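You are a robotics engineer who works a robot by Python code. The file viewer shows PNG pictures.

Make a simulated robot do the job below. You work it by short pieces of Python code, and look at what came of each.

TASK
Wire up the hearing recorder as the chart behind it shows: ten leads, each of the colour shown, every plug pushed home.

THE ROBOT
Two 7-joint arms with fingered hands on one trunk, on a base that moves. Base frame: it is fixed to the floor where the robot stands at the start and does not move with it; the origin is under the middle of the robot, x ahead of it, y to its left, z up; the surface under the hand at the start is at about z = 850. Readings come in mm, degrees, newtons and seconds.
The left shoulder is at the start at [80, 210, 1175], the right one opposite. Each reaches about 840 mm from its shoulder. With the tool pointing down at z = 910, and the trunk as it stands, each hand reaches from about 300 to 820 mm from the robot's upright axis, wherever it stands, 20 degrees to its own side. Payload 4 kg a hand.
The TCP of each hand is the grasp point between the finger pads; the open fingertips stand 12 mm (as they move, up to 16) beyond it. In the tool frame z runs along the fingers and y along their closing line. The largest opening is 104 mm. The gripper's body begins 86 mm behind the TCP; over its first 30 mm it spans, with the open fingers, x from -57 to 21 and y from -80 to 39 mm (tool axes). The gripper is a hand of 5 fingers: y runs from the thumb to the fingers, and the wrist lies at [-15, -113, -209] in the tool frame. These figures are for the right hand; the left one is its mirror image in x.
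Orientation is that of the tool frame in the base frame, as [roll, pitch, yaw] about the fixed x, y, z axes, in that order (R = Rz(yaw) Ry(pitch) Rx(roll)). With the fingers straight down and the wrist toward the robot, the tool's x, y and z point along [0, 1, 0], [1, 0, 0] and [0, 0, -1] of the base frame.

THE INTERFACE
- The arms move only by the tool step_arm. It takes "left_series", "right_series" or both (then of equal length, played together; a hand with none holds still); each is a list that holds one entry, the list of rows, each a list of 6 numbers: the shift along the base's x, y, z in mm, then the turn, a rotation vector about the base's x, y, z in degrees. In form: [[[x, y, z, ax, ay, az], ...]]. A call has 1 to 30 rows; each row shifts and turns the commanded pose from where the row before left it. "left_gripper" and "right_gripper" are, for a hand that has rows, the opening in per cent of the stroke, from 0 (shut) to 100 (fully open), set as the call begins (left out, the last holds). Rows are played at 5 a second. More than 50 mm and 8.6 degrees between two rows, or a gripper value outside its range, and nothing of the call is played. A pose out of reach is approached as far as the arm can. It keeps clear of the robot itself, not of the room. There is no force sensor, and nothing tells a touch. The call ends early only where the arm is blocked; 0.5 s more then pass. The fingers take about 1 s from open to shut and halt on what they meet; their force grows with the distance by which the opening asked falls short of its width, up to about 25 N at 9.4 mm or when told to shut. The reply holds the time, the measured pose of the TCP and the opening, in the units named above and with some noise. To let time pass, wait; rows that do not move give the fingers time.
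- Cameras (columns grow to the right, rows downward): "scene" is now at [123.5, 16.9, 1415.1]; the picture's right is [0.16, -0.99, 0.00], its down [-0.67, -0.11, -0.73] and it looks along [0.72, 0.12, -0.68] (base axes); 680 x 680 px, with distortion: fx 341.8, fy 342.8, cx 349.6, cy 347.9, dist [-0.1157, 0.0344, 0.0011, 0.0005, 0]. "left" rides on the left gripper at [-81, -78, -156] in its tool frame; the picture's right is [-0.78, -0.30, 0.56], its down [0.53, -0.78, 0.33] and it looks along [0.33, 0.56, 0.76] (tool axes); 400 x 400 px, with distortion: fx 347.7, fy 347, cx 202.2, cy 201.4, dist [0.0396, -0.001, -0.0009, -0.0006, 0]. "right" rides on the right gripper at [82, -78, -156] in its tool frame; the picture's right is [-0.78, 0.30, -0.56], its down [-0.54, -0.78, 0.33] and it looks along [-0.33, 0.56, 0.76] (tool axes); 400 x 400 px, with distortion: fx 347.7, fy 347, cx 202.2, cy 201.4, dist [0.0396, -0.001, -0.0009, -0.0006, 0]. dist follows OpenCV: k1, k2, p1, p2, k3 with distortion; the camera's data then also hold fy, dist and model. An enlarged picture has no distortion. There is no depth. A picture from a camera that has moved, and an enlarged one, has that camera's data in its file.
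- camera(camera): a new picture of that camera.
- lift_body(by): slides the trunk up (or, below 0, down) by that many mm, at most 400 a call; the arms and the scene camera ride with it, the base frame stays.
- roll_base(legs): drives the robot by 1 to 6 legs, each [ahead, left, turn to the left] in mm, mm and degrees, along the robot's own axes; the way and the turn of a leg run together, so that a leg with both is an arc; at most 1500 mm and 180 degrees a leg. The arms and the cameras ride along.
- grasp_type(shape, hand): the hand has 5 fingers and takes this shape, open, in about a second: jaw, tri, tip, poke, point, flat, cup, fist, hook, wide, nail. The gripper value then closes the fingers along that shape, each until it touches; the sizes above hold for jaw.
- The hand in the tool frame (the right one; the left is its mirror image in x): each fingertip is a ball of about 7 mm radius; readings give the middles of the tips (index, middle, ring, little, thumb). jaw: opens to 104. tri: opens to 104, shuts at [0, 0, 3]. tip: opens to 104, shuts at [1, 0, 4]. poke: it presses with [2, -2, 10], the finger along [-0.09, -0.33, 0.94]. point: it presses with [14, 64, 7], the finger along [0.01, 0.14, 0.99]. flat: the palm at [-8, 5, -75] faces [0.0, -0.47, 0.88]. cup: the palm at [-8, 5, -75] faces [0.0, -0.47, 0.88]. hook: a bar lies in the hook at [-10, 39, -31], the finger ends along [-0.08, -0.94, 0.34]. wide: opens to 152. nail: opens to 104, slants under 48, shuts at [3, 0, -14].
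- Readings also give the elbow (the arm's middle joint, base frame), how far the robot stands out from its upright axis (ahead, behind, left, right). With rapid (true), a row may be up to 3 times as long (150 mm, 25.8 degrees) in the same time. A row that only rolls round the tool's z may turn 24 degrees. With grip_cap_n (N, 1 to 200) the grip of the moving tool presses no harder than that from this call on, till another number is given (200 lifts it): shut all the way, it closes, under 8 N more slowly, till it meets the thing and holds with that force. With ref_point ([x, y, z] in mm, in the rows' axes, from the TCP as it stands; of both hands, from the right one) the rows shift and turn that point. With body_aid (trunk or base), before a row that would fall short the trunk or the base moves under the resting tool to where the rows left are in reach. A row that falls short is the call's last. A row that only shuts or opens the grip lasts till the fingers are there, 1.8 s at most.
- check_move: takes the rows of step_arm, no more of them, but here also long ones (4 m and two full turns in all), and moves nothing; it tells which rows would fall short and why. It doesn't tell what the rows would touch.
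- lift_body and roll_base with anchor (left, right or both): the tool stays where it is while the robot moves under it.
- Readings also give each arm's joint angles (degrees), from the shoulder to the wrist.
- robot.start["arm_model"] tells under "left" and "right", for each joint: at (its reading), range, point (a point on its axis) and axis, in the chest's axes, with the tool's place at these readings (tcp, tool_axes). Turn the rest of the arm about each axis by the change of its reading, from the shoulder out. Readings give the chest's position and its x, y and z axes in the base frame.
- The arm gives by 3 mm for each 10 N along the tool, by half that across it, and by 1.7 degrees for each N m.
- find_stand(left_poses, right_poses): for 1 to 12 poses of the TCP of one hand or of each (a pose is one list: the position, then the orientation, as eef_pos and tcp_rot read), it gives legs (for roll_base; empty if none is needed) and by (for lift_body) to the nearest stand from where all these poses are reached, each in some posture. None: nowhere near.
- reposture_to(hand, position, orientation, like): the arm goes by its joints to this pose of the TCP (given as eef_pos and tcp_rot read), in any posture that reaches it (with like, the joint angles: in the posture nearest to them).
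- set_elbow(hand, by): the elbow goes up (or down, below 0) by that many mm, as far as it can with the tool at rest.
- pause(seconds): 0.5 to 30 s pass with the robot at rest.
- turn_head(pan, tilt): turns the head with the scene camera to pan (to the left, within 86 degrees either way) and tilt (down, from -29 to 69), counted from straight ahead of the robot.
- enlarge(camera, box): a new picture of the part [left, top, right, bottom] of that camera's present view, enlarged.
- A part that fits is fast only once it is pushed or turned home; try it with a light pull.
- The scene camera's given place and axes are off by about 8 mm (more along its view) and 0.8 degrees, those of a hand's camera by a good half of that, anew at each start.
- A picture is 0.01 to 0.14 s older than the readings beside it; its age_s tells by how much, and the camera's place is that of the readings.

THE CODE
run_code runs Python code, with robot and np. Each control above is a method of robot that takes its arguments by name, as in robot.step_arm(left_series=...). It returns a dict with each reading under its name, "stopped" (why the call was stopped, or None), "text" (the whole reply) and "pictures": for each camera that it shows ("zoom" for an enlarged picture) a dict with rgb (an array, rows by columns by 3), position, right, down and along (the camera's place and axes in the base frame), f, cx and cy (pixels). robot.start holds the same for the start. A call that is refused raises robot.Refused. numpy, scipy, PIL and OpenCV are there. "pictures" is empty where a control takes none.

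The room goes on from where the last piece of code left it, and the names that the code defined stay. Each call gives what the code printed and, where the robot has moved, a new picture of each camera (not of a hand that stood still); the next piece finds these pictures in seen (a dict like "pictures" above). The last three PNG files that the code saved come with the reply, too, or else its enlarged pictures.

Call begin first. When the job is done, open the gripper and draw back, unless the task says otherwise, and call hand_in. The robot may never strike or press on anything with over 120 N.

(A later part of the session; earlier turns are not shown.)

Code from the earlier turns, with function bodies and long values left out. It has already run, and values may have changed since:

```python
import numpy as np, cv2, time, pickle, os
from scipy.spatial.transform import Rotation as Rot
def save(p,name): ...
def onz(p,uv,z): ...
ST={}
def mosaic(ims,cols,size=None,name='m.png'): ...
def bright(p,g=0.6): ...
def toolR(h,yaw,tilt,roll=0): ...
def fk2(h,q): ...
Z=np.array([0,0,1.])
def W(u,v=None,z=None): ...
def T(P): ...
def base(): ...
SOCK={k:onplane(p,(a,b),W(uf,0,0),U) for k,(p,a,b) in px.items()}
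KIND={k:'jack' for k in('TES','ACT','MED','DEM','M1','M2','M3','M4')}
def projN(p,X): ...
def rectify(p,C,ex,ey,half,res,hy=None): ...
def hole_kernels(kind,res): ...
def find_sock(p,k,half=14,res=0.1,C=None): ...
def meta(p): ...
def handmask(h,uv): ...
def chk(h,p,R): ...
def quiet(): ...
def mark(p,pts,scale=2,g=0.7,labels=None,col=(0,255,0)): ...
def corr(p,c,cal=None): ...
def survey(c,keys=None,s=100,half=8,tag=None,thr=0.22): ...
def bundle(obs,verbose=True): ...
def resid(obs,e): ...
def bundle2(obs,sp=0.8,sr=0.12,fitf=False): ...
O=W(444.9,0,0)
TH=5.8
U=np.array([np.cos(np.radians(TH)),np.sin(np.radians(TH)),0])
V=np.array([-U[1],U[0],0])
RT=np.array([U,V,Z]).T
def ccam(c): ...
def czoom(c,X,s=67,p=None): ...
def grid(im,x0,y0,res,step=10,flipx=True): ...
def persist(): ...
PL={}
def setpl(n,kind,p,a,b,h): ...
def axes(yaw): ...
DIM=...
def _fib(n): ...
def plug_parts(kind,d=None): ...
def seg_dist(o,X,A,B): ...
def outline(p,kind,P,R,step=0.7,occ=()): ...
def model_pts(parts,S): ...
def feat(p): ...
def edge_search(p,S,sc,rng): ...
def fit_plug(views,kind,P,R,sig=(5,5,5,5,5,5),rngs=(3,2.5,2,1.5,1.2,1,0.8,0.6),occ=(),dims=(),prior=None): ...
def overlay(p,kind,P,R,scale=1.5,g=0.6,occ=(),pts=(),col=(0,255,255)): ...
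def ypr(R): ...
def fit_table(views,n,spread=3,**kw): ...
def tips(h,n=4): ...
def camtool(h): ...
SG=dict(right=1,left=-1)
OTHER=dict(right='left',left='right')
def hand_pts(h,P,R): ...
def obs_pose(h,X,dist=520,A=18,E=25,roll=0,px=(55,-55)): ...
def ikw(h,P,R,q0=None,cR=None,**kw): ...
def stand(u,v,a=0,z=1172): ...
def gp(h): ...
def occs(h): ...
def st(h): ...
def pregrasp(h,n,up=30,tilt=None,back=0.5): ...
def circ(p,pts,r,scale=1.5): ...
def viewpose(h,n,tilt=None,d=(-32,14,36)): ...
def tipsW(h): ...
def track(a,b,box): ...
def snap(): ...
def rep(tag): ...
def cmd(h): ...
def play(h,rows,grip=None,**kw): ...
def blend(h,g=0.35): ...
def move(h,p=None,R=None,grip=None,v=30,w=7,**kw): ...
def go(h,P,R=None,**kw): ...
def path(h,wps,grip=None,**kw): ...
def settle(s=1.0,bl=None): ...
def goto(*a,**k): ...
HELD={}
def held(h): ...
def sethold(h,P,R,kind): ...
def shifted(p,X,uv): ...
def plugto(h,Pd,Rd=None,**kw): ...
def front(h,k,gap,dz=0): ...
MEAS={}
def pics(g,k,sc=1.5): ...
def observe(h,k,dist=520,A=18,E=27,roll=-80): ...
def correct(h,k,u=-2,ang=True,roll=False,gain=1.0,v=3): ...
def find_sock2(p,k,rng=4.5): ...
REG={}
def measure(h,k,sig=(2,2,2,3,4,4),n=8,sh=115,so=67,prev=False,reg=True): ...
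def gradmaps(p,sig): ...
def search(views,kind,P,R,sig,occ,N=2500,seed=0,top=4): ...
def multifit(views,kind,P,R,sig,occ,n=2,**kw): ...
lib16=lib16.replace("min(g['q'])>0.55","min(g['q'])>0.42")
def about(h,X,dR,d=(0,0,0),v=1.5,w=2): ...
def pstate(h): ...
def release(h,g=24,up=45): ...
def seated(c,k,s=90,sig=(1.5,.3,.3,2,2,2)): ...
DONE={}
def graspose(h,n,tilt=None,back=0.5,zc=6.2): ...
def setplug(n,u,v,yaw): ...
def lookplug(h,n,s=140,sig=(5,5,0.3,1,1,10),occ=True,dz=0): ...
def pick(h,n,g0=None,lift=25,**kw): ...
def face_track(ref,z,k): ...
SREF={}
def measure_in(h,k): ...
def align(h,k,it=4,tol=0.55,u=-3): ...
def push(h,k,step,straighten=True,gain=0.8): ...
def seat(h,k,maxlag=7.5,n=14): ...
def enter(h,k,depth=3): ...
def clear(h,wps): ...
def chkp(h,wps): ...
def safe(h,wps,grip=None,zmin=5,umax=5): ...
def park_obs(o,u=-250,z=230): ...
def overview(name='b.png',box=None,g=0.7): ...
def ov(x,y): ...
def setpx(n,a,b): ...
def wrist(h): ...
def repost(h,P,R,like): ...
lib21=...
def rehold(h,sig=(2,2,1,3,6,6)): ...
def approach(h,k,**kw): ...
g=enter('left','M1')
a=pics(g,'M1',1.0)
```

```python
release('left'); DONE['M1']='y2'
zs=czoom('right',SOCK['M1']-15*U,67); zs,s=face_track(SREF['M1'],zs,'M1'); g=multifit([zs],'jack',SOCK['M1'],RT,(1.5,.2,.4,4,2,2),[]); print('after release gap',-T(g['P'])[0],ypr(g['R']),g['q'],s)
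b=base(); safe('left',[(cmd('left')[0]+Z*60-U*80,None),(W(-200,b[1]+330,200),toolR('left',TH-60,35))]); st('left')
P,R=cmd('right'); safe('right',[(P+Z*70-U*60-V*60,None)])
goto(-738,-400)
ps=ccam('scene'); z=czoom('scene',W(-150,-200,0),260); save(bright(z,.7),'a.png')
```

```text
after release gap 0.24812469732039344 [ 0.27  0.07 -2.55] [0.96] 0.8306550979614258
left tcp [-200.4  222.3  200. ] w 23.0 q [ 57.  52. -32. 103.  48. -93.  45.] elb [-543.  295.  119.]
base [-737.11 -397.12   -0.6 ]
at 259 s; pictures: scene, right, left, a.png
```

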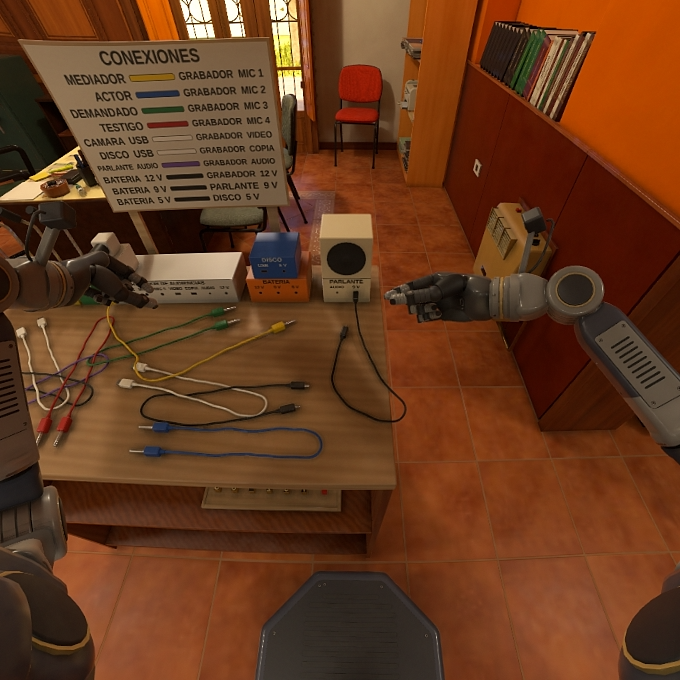

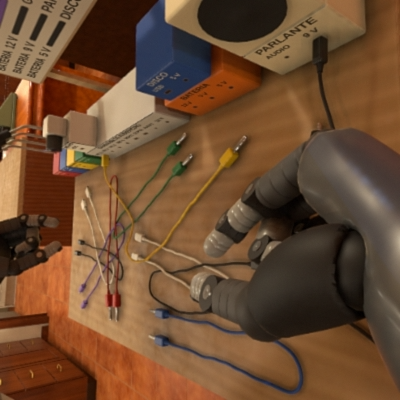

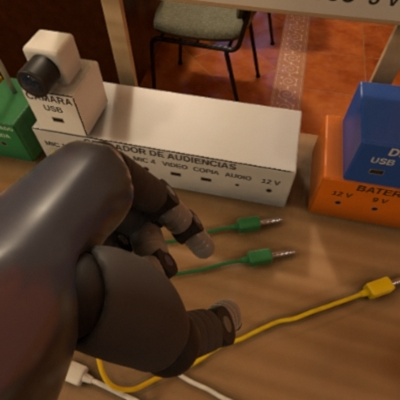

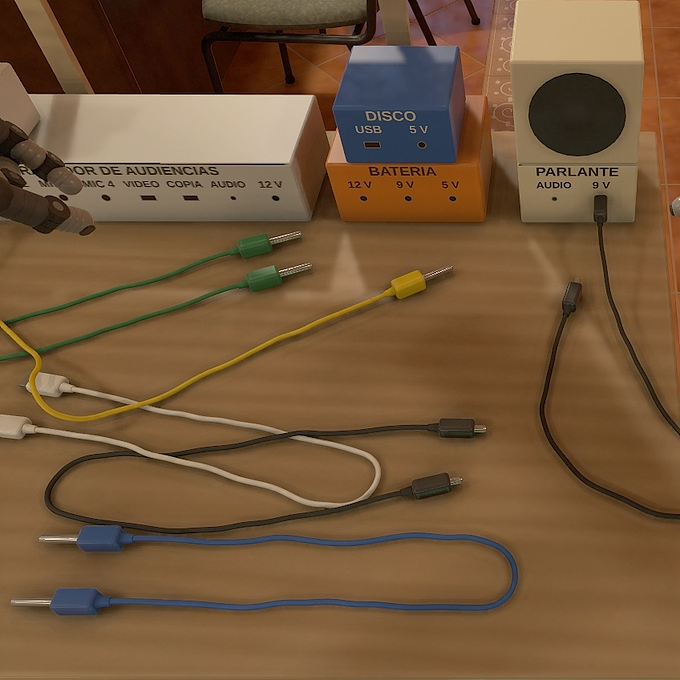

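```python
lib22 = r'''
def setz(n,z,a,b):
    h=DIM[PL[n]['kind']]['H']/2; A=T(onz(z,a,O[2]+h)); B=T(onz(z,b,O[2]+h)); setplug(n,A[0],A[1],np.degrees(np.arctan2(B[1]-A[1],B[0]-A[0]))); print(n,A.round(),round(PL[n]['yaw']-TH))
def toview(h,n,tilt=None,up=55,**kw):
    P,R=viewpose(h,n,tilt); wps=[(P+Z*up,R),(P,R,15,5)]
    if T(cmd(h)[0])[2]<90: wps=[(cmd(h)[0]+Z*50,None)]+wps
    safe(h,wps,grip=DIM[PL[n]['kind']]['W']+12); settle(0.8,h); st(h); return lookplug(h,n,**kw)
ZC=dict(jack=7,dc=6.2,mini=6.2,usb=6)
def fetch(h,n,tilt=None,**kw):
    f=toview(h,n,tilt); ims=[f['im']]
    if f['ok'] and abs(ypr(f['R'])[1])<3:
        ims.append(pick(h,n,zc=ZC[PL[n]['kind']],tilt=tilt,**kw))
    mosaic(ims,len(ims),name='a.png'); return len(ims)>1
def plugin(h,k,rel=True,**kw):
    if not approach(h,k,**kw): print('approach failed'); quiet(); return False
    return plugin2(h,k,rel)
def plugin2(h,k,rel=True):
    ok=align(h,k); ims=pics(MEAS[h],k,1.0)
    if ok:
        g=enter(h,k); ok=g['ok'] and g['gap']<DIM[g['kind']]['Lp']-1.0 and np.hypot(*g['off'])<1.6 and seat(h,k); ims+=pics(MEAS[h],k,1.0)
    mosaic(ims,len(ims),name='a.png')
    if ok and rel: finish(h,k)
    return ok
def finish(h,k,**kw):
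    DONE[k]=HELD[h].get('name'); release(h,DIM[KIND[k]]['W']+9,**kw)
    zs=czoom(OTHER[h],SOCK[k]-12*U+6*Z,67); zs,s=face_track(SREF[k],zs,k); g=multifit([zs],KIND[k],SOCK[k],RT,(1.5,.2,.4,4,2,2),[])
    print('after release gap %.2f'%-T(g['P'])[0],ypr(g['R']).round(1),g['q'],'trk %.2f'%s)
'''
open('lib22.py','w').write(lib22); exec(lib22)
setz('y1',z,(408,284),(452,268)); 
fetch('left','y1')
```

```text
y1 [ -90. -238.    7.] -62
left tcp [-116.1 -215.6   44.8] w 24.6 q [ 42.  32. -47.  93.  24. -60.  54.] elb [-556.  -82.   55.]
y1 C [ -89.8 -236.2    7.2] ypr [-57.7  -0.2   0.2] q [0.9] [228] moved [-0.3  2.1 -0. ]
picked: z lag 0.4 w 7.3 ypr [-61.8   0.6   1.2] q [0.82] tips in plug [[-13.1, 12.2, 0.6], [-13.0, -10.6, -0.2]]
at 270 s; pictures: scene, left, a.png
```

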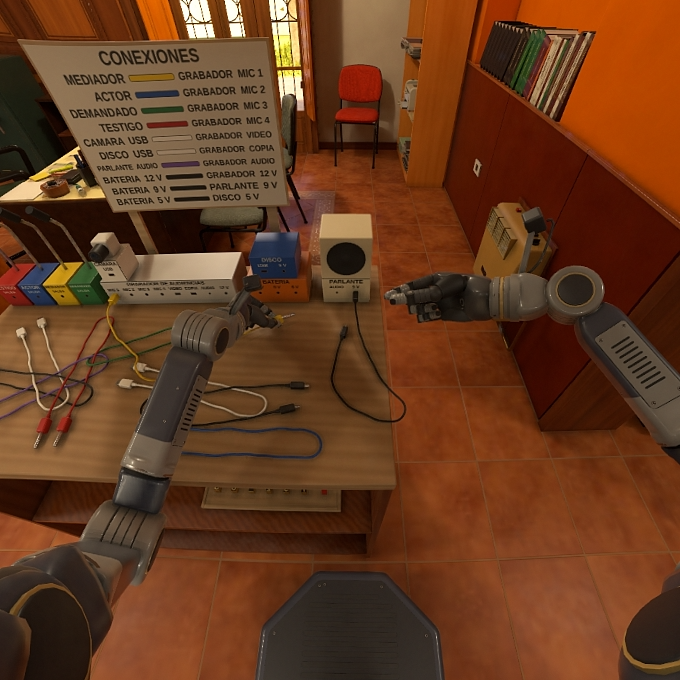

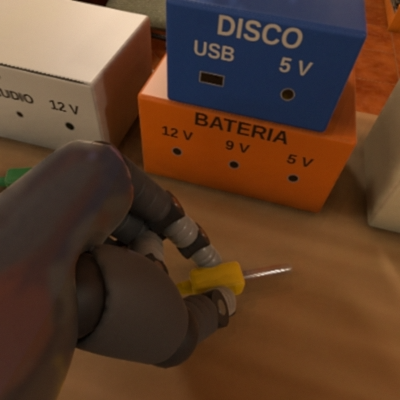

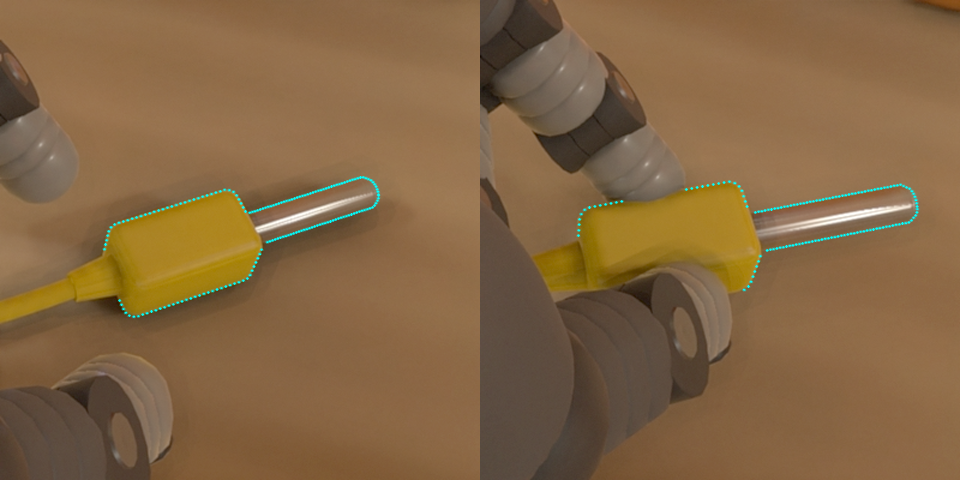

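```python
def carry(h,v,z=190,u=-170,yaw=-15,y=280):
    b=base(); s=-SG[h]; P,R=cmd(h)
    safe(h,[(P+Z*50,None,15,5),(W(u,b[1]+s*y,z),toolR(h,TH+yaw*s,40),20,5)]); goto(-738,v-s*y); st(h); return rehold(h)
carry('left',325)
```

```text
base [-739.28   41.65   -1.1 ]
left tcp [-166.4  319.2  187.8] w 7.3 q [  31.   47.  -38.  109.   -7. -107.   93.] elb [-480.  364.  100.]
rehold q [0.89] turned [ 0.5 -2.8  0.7] shift [ 2.5 -0.8  0.6] w 7.3
at 277 s; pictures: scene, right, left, 654_zoom.png
```

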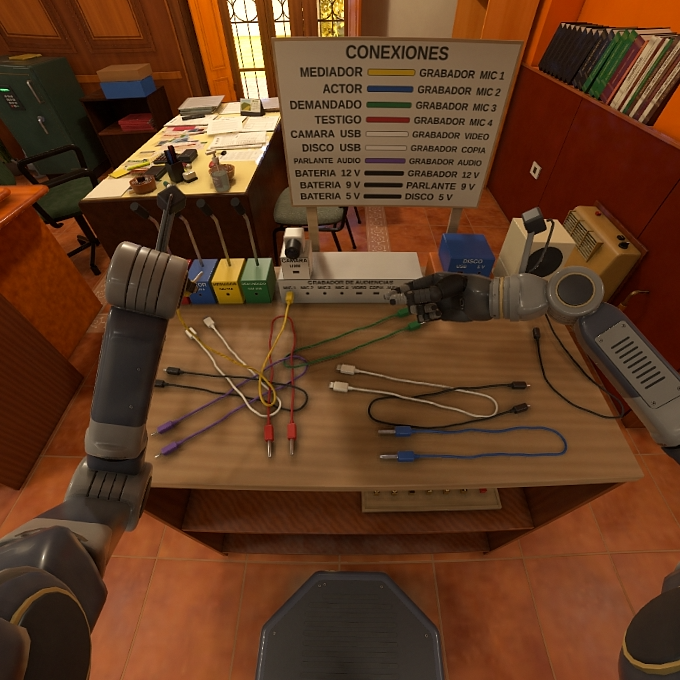

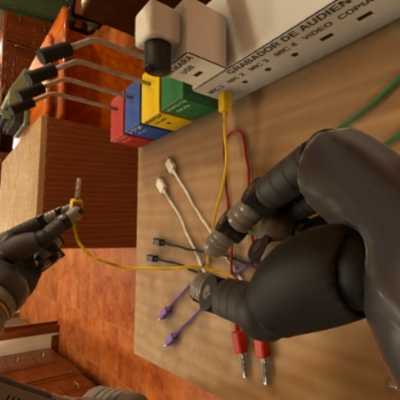

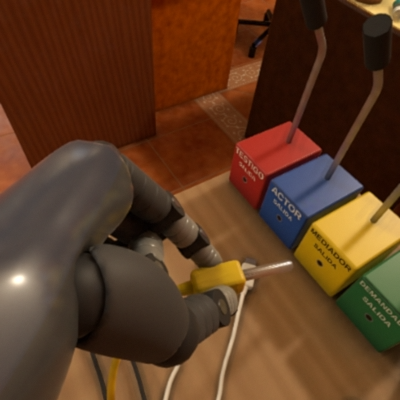

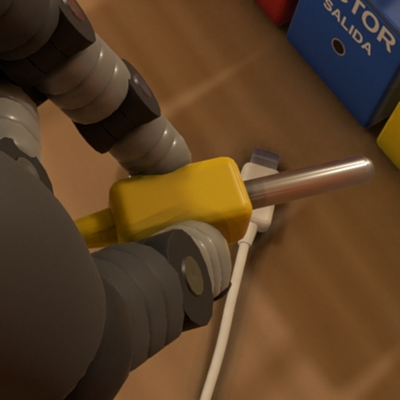

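```python
plugin('left','MED')
```

```text
rehold q [0.96] turned [ 0.7  2.6 -0.3] shift [-1.9  0.4 -1. ] w 7.3
left tcp [-52.  324.4  33.5] w 7.3 q [ 17.  46. -39.  67. -21. -87. 123.] elb [-457.  318.   97.]
tip [-6.25 -1.18  1.2 ] ypr [ 0.2  0.1 -0.2] q [0.85 0.96] [178, 182] | l 0.98 [-0.5 -0.1] r 0.96 [2.3 0.6] 
tip [-3.18  0.38 -0.4 ] ypr [-0.2  0.1 -0.6] q [0.81 0.91] [180, 186] | l 0.98 [-0.   0.1] r 0.96 [2.4 0.6] 
 gap 26.40 off [0.  0.1] ypr [ 0.5  0.2 -1.5] q [0.91 0.97] trk 0.98 lag [-0.5 -1.   0. ] thx 0.5 
 gap 22.39 off [0.  0.1] ypr [-0.1  0.5 -2.5] q [0.93 0.94] trk 0.92 lag [-0.9 -0.1 -1. ] thx 0.5 
 gap 16.62 off [0.  0.6] ypr [-0.5 -0.8 -2.1] q [0.95 0.95] trk 0.94 lag [ 1.  -0.4  1.6] thx 0.5 
 gap 12.40 off [-0.   0.5] ypr [-0.4 -0.1 -2.3] q [0.95 0.92] trk 0.92 lag [-1.3  0.9  0.4] thx -1.4 
 gap 7.04 off [-0.1  0.4] ypr [ 0.   0.5 -1.6] q [0.95 0.81] trk 0.89 lag [-1.8 -0.7  0.6] thx -0.3 
 gap 2.98 off [0.1 0.5] ypr [ 0.9 -0.2 -0.7] q [0.96 0.93] trk 0.88 lag [-3.4 -0.4  2.5] thx -0.3 
 gap 0.23 off [0.  0.6] ypr [ 0.6 -0.2 -1.6] q [0.91 0.83] trk 0.91 lag [-3.  -0.1  1.1] thx -0.3 
 gap 0.11 off [0.1 0.5] ypr [ 0.6 -0.1 -1.9] q [1.   0.94] trk 0.90 lag [-4.7 -0.3  0.9] thx -0.3 
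home
after release gap 0.07 [ 0.  -0.1 -0.4] [0.98] trk 0.93
at 304 s; pictures: scene, right, left, a.png
```

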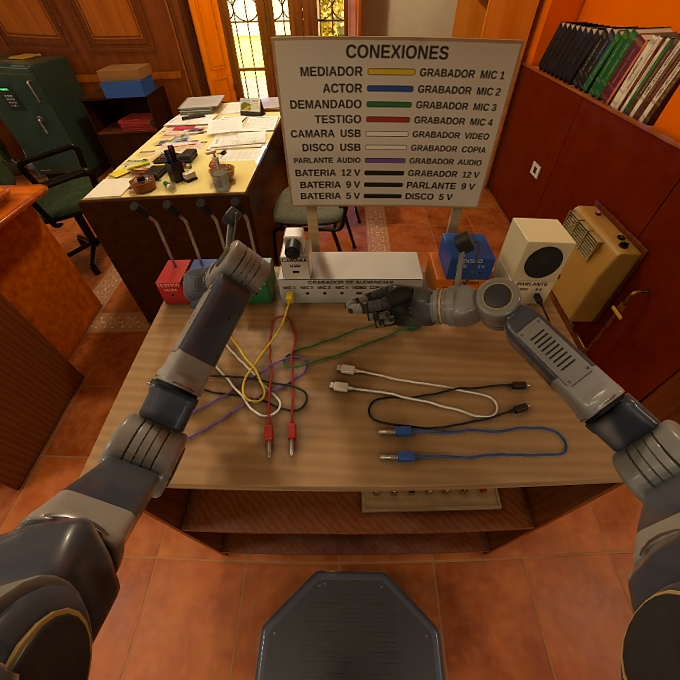

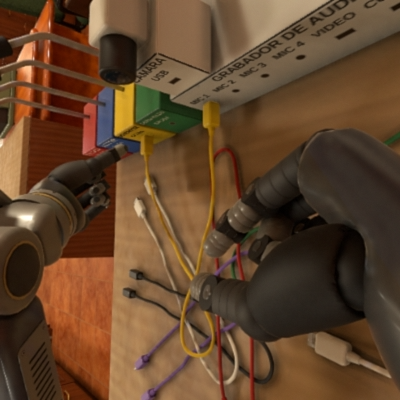

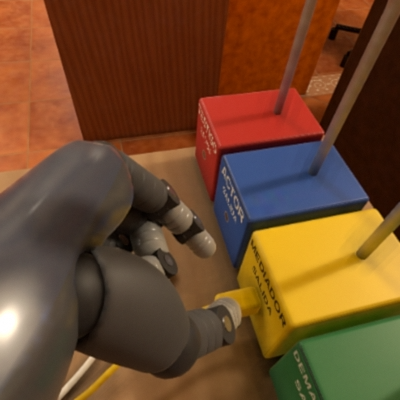

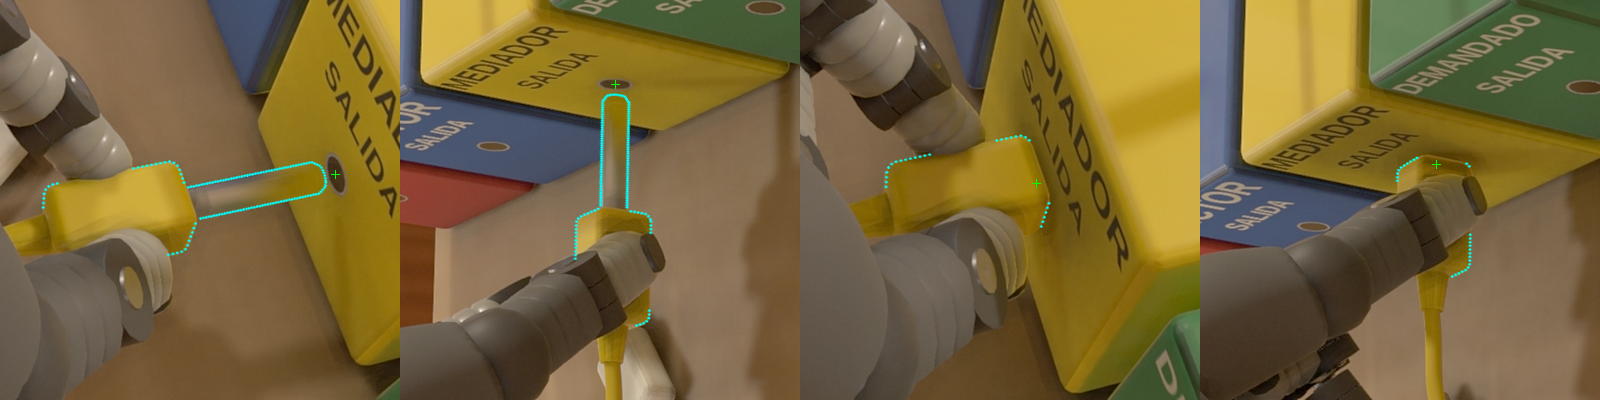

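```python
lib23 = r'''
def retreat(h,y=400,z=230,u=-230,yaw=65):
    b=base(); s=-SG[h]; P=cmd(h)[0]; wps=[(W(u,b[1]+s*y,z),toolR(h,TH-yaw*s,35))]
    if T(P)[2]<140: wps=[(P+Z*60-U*70*(T(P)[0]>-150),None)]+wps
    safe(h,wps,grip=20)
def obs_up(o,z=230,y=330,u=-230):
    b=base(); s=-SG[o]; P,R=cmd(o); safe(o,[(W(u,b[1]+s*y,z),None)])
'''
open('lib23.py','w').write(lib23); exec(lib23)
retreat('left',470); obs_up('right',y=430); st('left'); st('right')
overview('a.png');
```

```text
left tcp [-229.9  508.4  231.3] w 18.1 q [  64.   61.  -16.   81.   58. -100.   19.] elb [-538.  476.  154.]
right tcp [-231.8 -388.8  228.6] w 8.6 q [  59.   81.  -60.   23.  129. -110.   19.] elb [-525. -435.  260.]
at 312 s; pictures: scene, right, left, a.png
```

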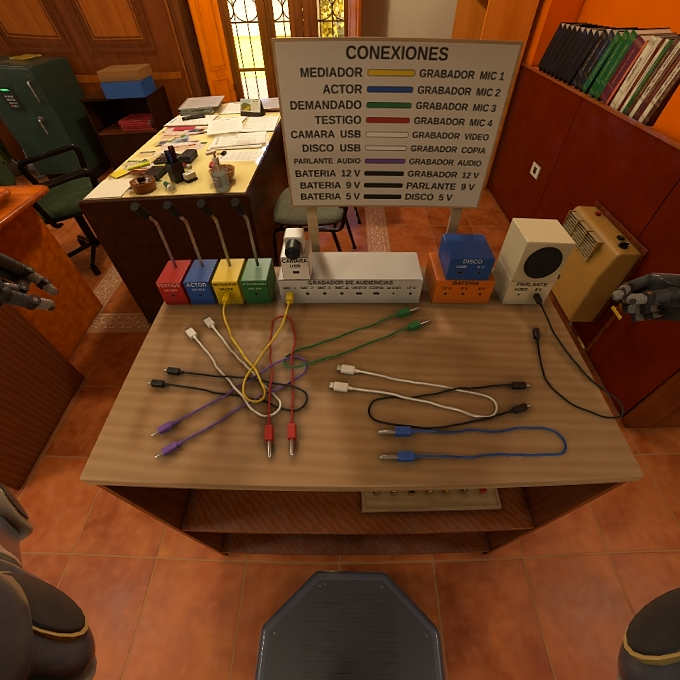

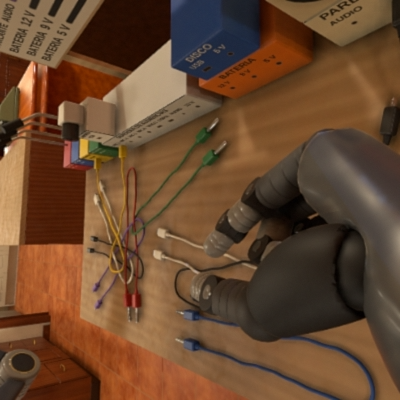

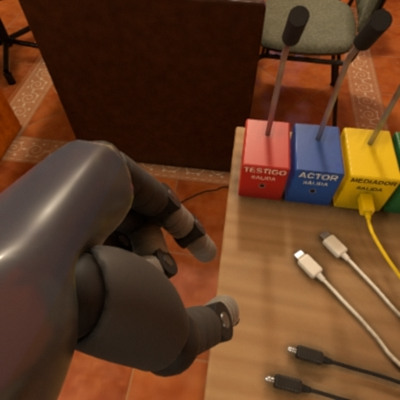

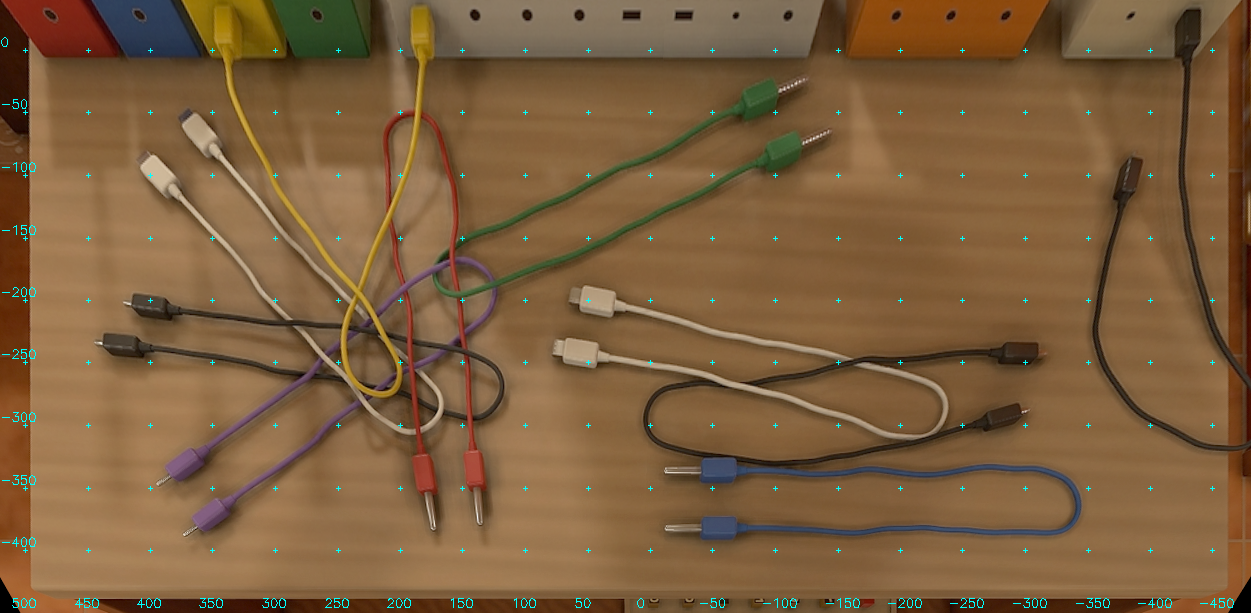

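```python
z=czoom('scene',W(-235,220,0),110); save(cv2.resize(bright(z,.65),(1000,1000),interpolation=cv2.INTER_CUBIC),'a.png')
z=czoom('scene',W(-270,-120,0),190); save(bright(z,.65)[170:520],'b.png')
```

```text
at 312 s; pictures: a.png, b.png
```

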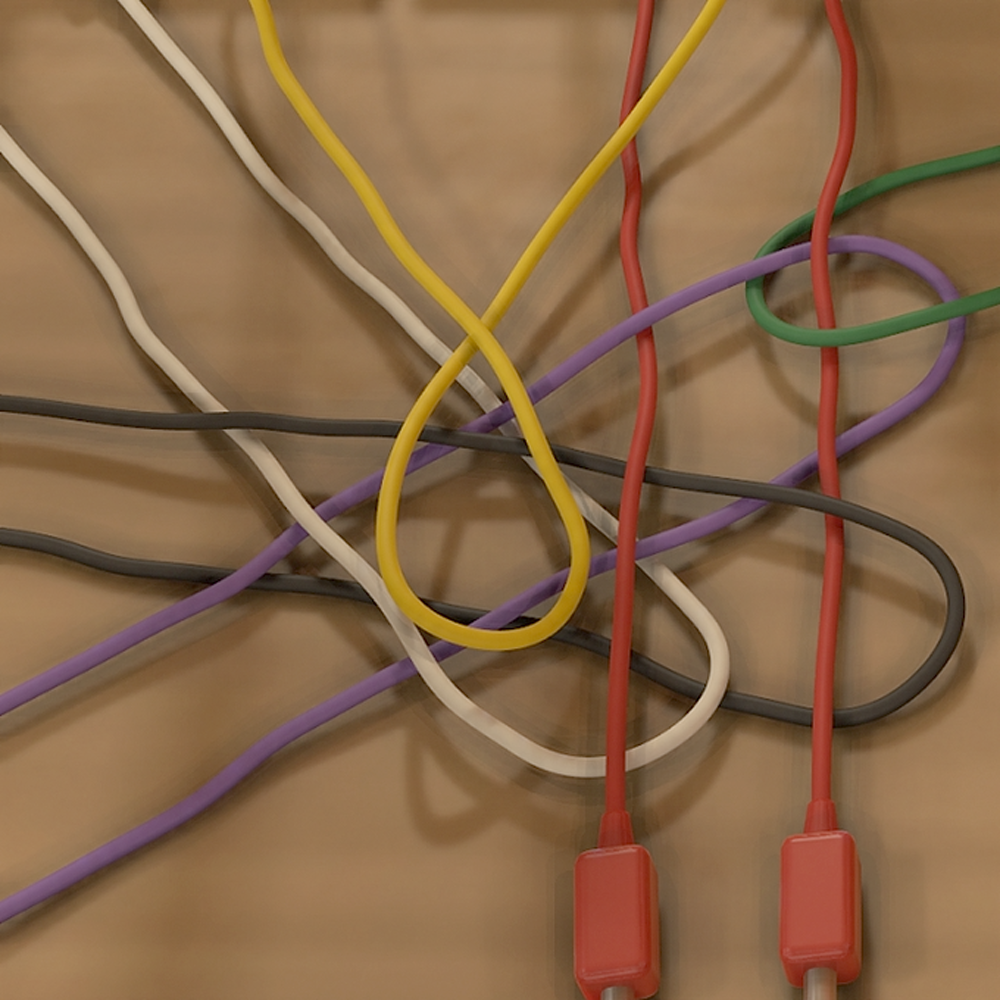

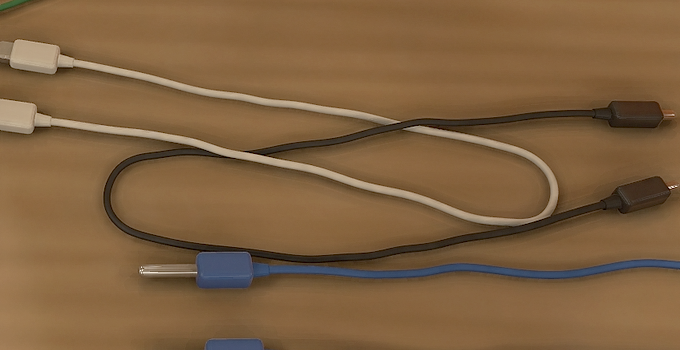

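```python
b=base(); P,R=obs_pose('right',W(-15,b[1]+260,30),520,18,27,-80); safe('right',[(P+Z*70-U*60-V*40,R)]); st('right')
goto(-738,-380)
fetch('left','g2')
```

```text
right tcp [-231.6  -26.4  214.2] w 8.6 q [ 56.  65. -75.  93. 116. -53.  60.] elb [-530. -408.  187.]
base [-735.74 -381.68   -1.1 ]
left tcp [-108.   -77.1   45.5] w 25.6 q [ 45.  38. -26.  76.  50. -67.  14.] elb [-532.  -43.   70.]
g2 C [ -82.  -104.6    7.2] ypr [-66.2  -0.3  -0.4] q [0.97] [224] moved [0.5 1.1 0. ]
picked: z lag 1.3 w 8.4 ypr [-69.5   0.4   2.6] q [0.92] tips in plug [[-16.0, 12.0, 1.1], [-17.0, -12.0, 2.0]]
at 330 s; pictures: scene, right, left, a.png
```

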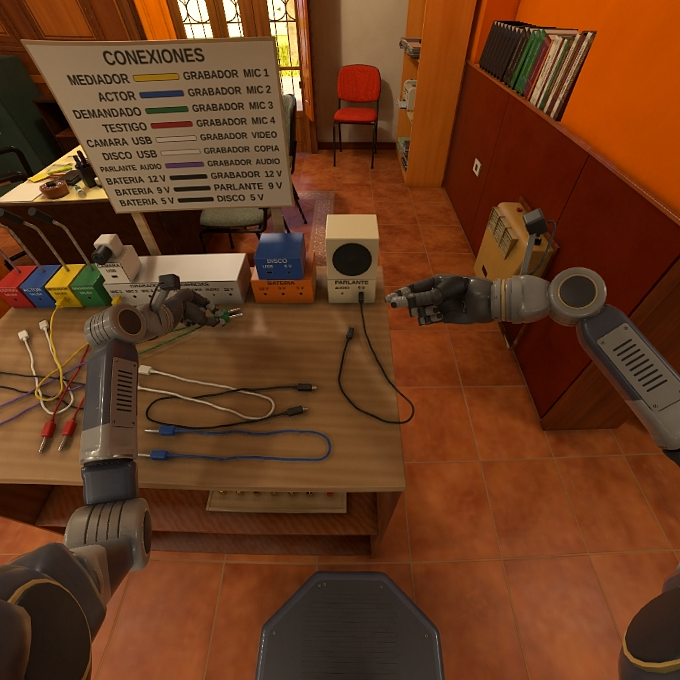

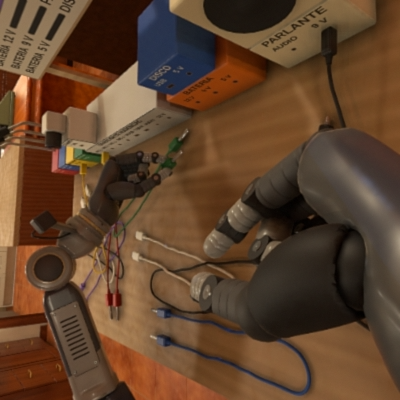

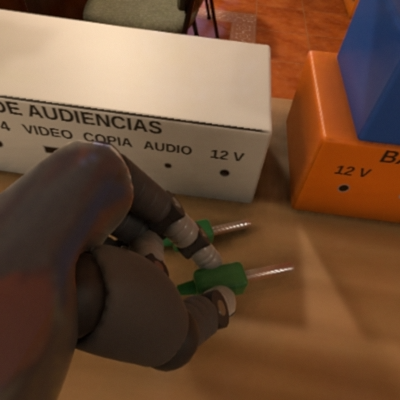

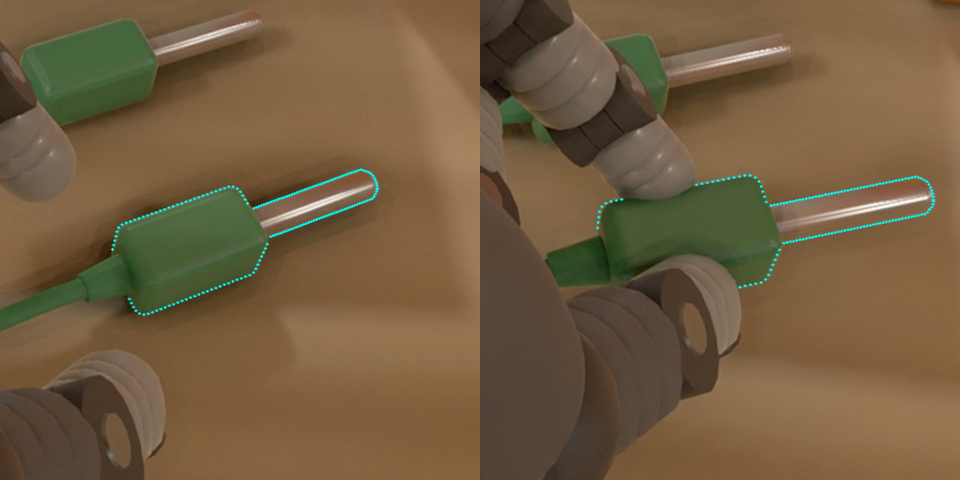

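```python
P,R=cmd('left')
safe('left',[(W(-100,-85,100),None,15,5),(W(-150,-10,210),toolR('left',TH-30,40),20,5)])
goto(-738,-200); b=base()
safe('left',[(W(-170,b[1]+290,240),toolR('left',TH-25,40),20,5)])
goto(-738,-25); st('left'); g=rehold('left'); quiet()
```

```text
base [-733.09 -199.21   -1.2 ]
base [-742.34  -20.16   -1.4 ]
left tcp [-176.5  266.3  240.9] w 8.0 q [  33.   54.  -29.  110.    6. -109.   81.] elb [-465.  316.  126.]
rehold q [0.95] turned [ 0.1 -0.4  2.9] shift [-0.7  2.   0. ] w 8.0
at 341 s; pictures: scene, right, left, q.png
```

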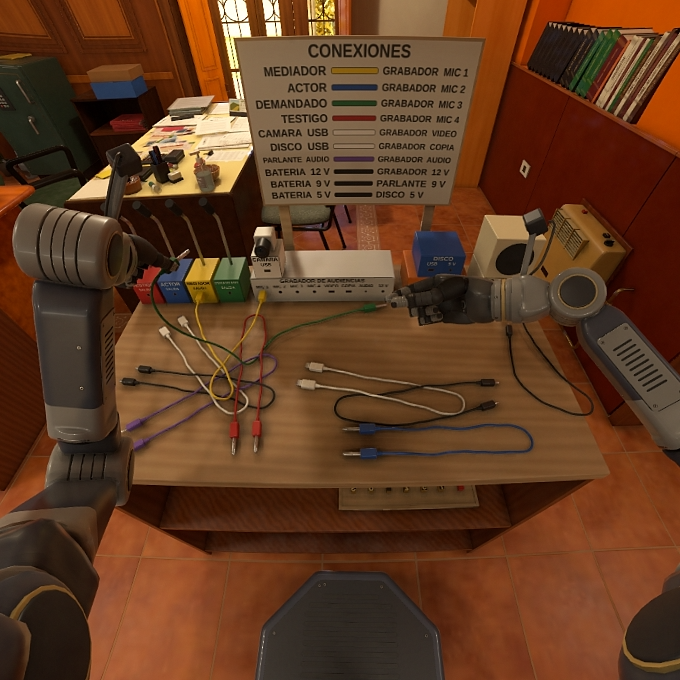

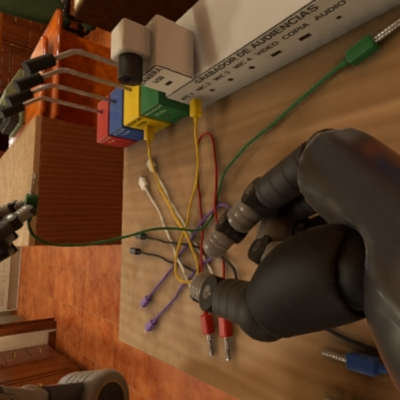

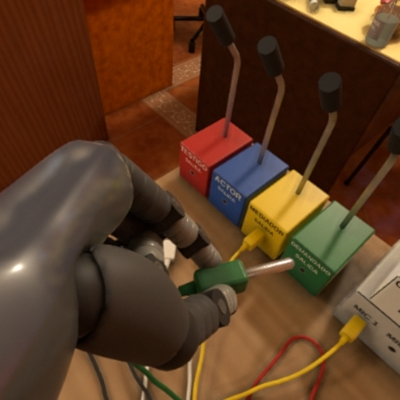

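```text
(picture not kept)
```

```python
plugin('left','DEM')
```

```text
rehold q [0.91] turned [-0.8  0.3 -3.4] shift [ 2.2 -1.7 -0.2] w 8.3
left tcp [-56.9 259.7  33.8] w 7.9 q [ 15.  46. -38.  66. -22. -87. 123.] elb [-458.  248.   99.]
tip [-8.26  1.3  -0.86] ypr [ 1.3 -1.7 -2.6] q [0.8  0.95] [181, 191] | l 0.83 [-1.1  0.5] r 0.59 [2.2 0. ] NOREG BAD
at 349 s; pictures: scene, right, left, a.png
```

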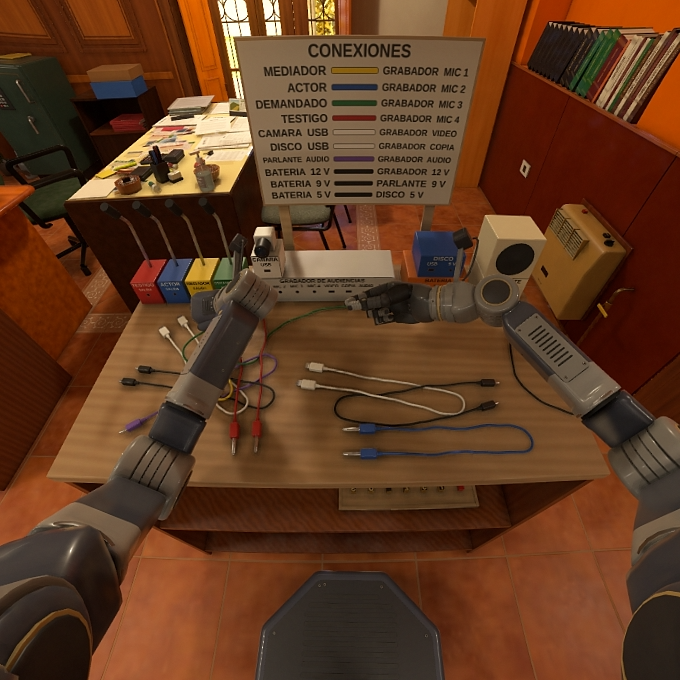

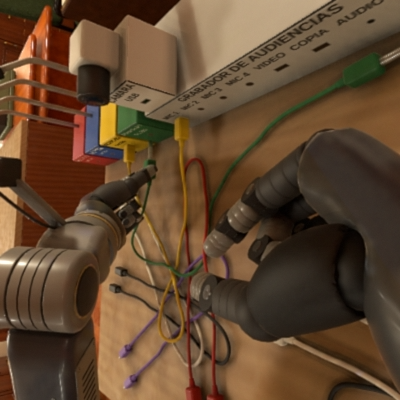

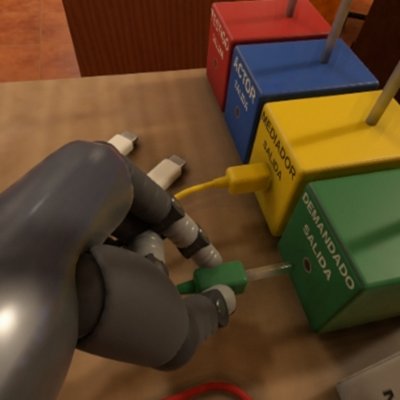

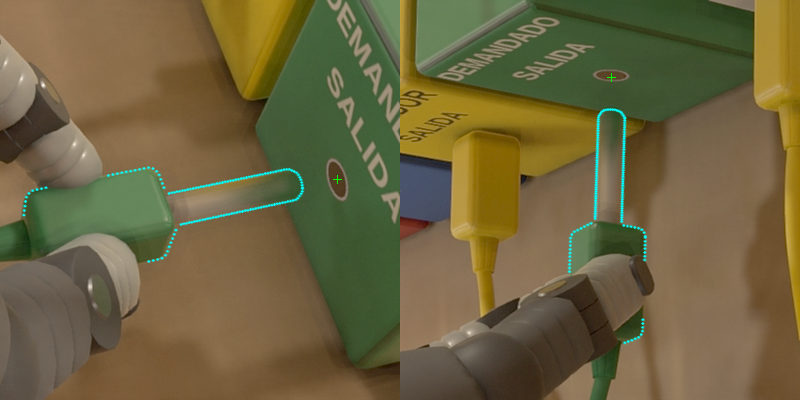

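```python
lib16=lib16.replace("(-0.1,0.3,0.8,1.6)","(-0.1,0.3,0.8,1.6,3.5,10)"); open('lib16.py','w').write(lib16); _R=dict(REG); exec(lib16); REG.update(_R)
plugin2('left','DEM')
```

```text
tip [-8.7   1.39 -1.06] ypr [ 1.3 -1.6 -3.5] q [0.86 0.93] [180, 191] | l 0.92 [-1.1  0.5] r 0.93 [2.2 0. ] 
tip [-2.48 -0.43 -0.55] ypr [ 1.2 -1.3 -3.9] q [0.88 0.9 ] [179, 192] | l 0.82 [-0.2  0.4] r 0.81 [2.2 0. ] 
 gap 26.96 off [0.3 0.4] ypr [ 0.9 -1.9 -2.4] q [0.86 0.89] trk 0.98 lag [-0.9  0.6  0.3] thx -0.1 
 gap 23.48 off [0.1 0.4] ypr [ 0.1 -0.1 -2.2] q [0.96 0.9 ] trk 0.98 lag [0.1 1.2 0.8] thx -0.1 
 gap 20.09 off [0.2 0.2] ypr [ 0.5 -0.8 -3. ] q [0.95 0.98] trk 0.98 lag [ 0.3 -0.8  0.9] thx -0.1 
 gap 14.70 off [0.1 0.1] ypr [-0.  -0.2 -2.8] q [0.93 0.92] trk 0.95 lag [-0.9  0.8  0.2] thx -0.1 
 gap 11.57 off [-0.1  0.2] ypr [-0.  -0.5 -3.5] q [0.96 0.96] trk 0.96 lag [-2.5  0.6  0.3] thx -0.1 
 gap 5.28 off [0.1 0.2] ypr [ 1.3 -0.8 -3.5] q [0.89 0.98] trk 0.95 lag [-2.8 -0.5  0.4] thx -0.1 
 gap 0.77 off [0.1 0.3] ypr [ 0.4 -0.8 -3.2] q [1. 1.] trk 0.95 lag [-2.6 -0.2  1. ] thx -0.1 
 gap 0.30 off [-0.   0.4] ypr [ 0.1 -0.7 -3.1] q [0.98 0.95] trk 0.95 lag [-4.7 -0.2  0.1] thx -0.1 
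 gap 0.19 off [-0.   0.3] ypr [ 0.6 -0.8 -2.5] q [1.   0.96] trk 0.93 lag [-5.9 -0.3  1.3] thx -0.1 
home
after release gap 0.18 [ 0.1 -0.3 -3.1] [0.98] trk 0.97
at 371 s; pictures: scene, left, a.png
```

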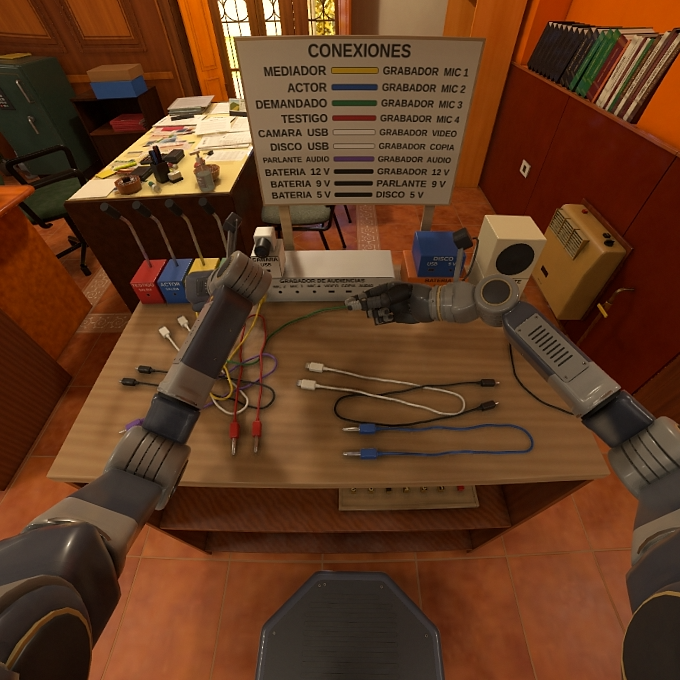

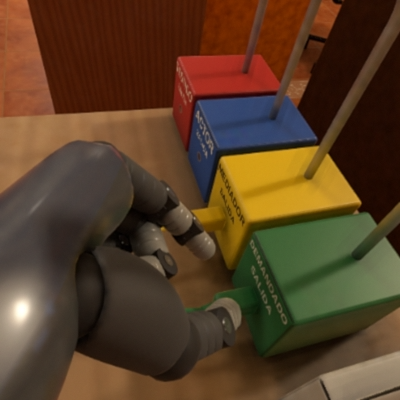

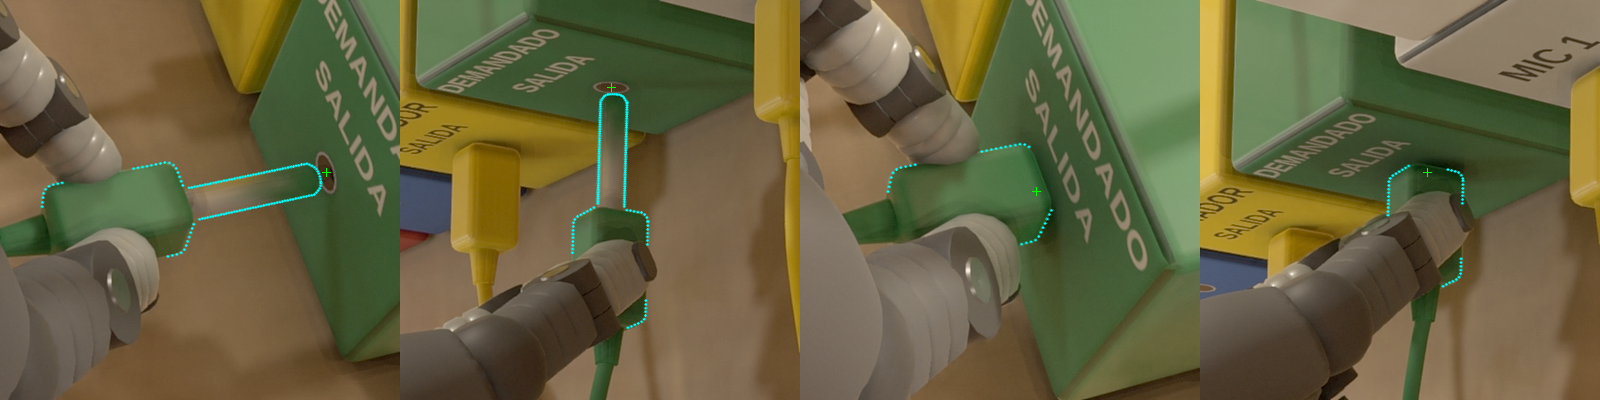

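```python
def obs_travel(o):
    b=base(); s=-SG[o]; P,R=obs_pose(o,W(-15,b[1]-s*260,30),520,18,27,-80); safe(o,[(P+Z*70-U*60+s*V*40,R)])
retreat('left',330,200,-200); obs_travel('right')
goto(-738,-370)
f=toview('left','g1')
P,R=graspose('left','g1',zc=7); path('left',[(P+Z*22-U*3,R,15,5)],grip=24)
Po,Ro=obs_pose('right',W(-20,-60,50),520,3,35,-80); safe('right',[(Po,Ro)],umax=60,zmin=100); settle()
z=czoom('right',W(-25,-60,50),100); mosaic([f['im'],cv2.resize(bright(z),(480,480))],2,name='a.png')
```

```text
base [-731.63 -371.84   -1.1 ]
left tcp [-65.5 -59.   43.1] w 29.4 q [ 41.  44. -26.  66.  49. -61.  15.] elb [-505.  -31.   89.]
g1 C [-35.7 -70.2   7.2] ypr [-50.4  -0.1   0. ] q [0.21] [208] moved [ 5.4 16.2 -0. ]
at 388 s; pictures: scene, right, left, a.png
```

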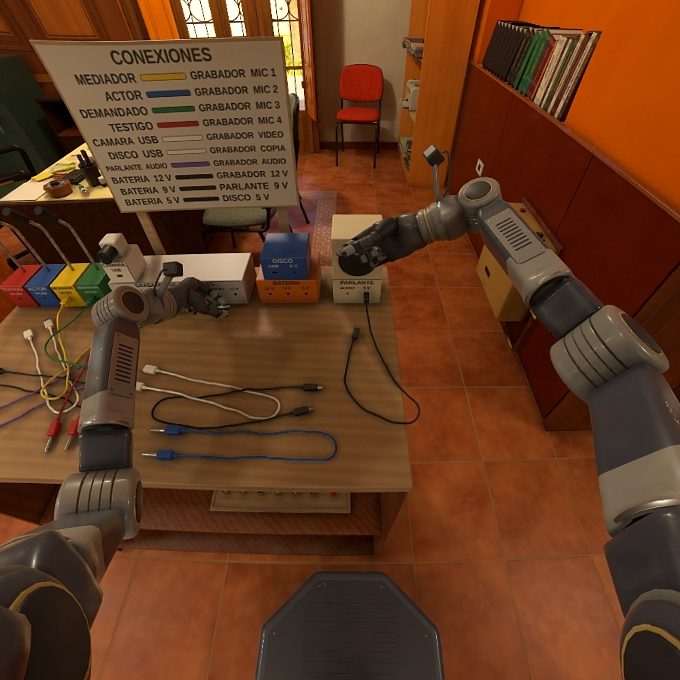

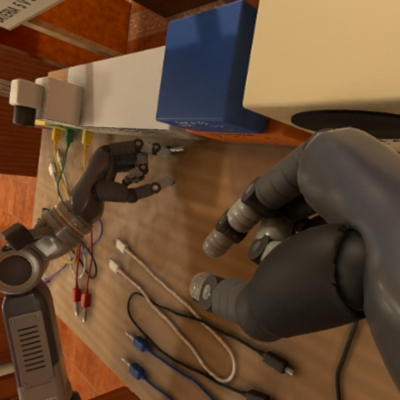

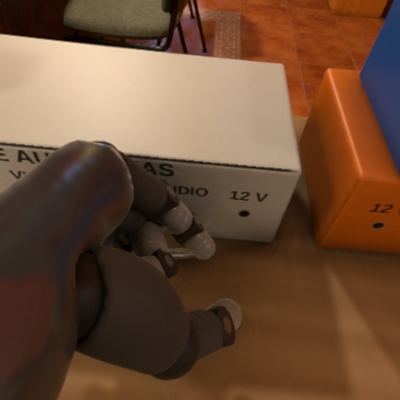

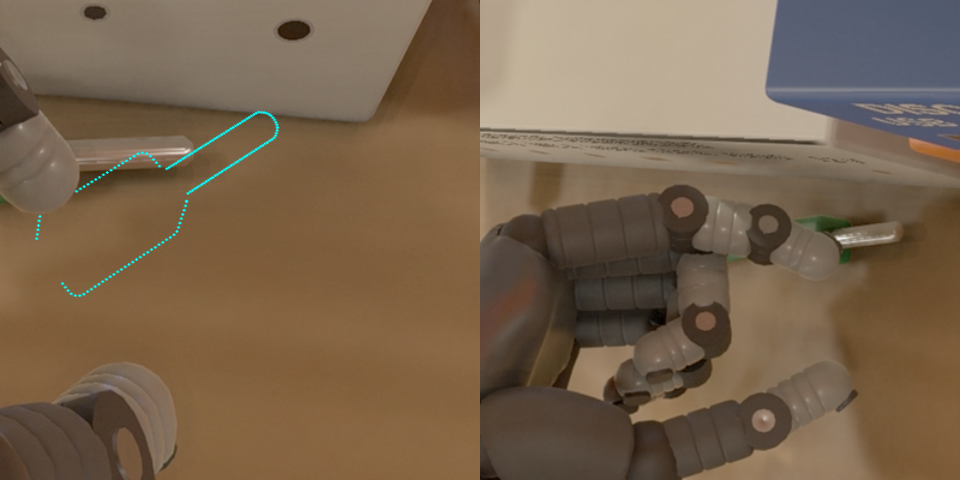

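```python
P,R=cmd('left'); path('left',[(P+Z*40-U*30,None,15,5),(W(-150,-20,130),None)]); obs_travel('right'); settle(0.6,'left')
z=czoom('left',W(-40,-20,7),230); im=bright(rectify(z,W(-60,0,7),-V,-U,140,0.3,90)); save(grid(im,140,30,0.3,20),'a.png')
```

```text
at 392 s; pictures: scene, right, left, a.png
```

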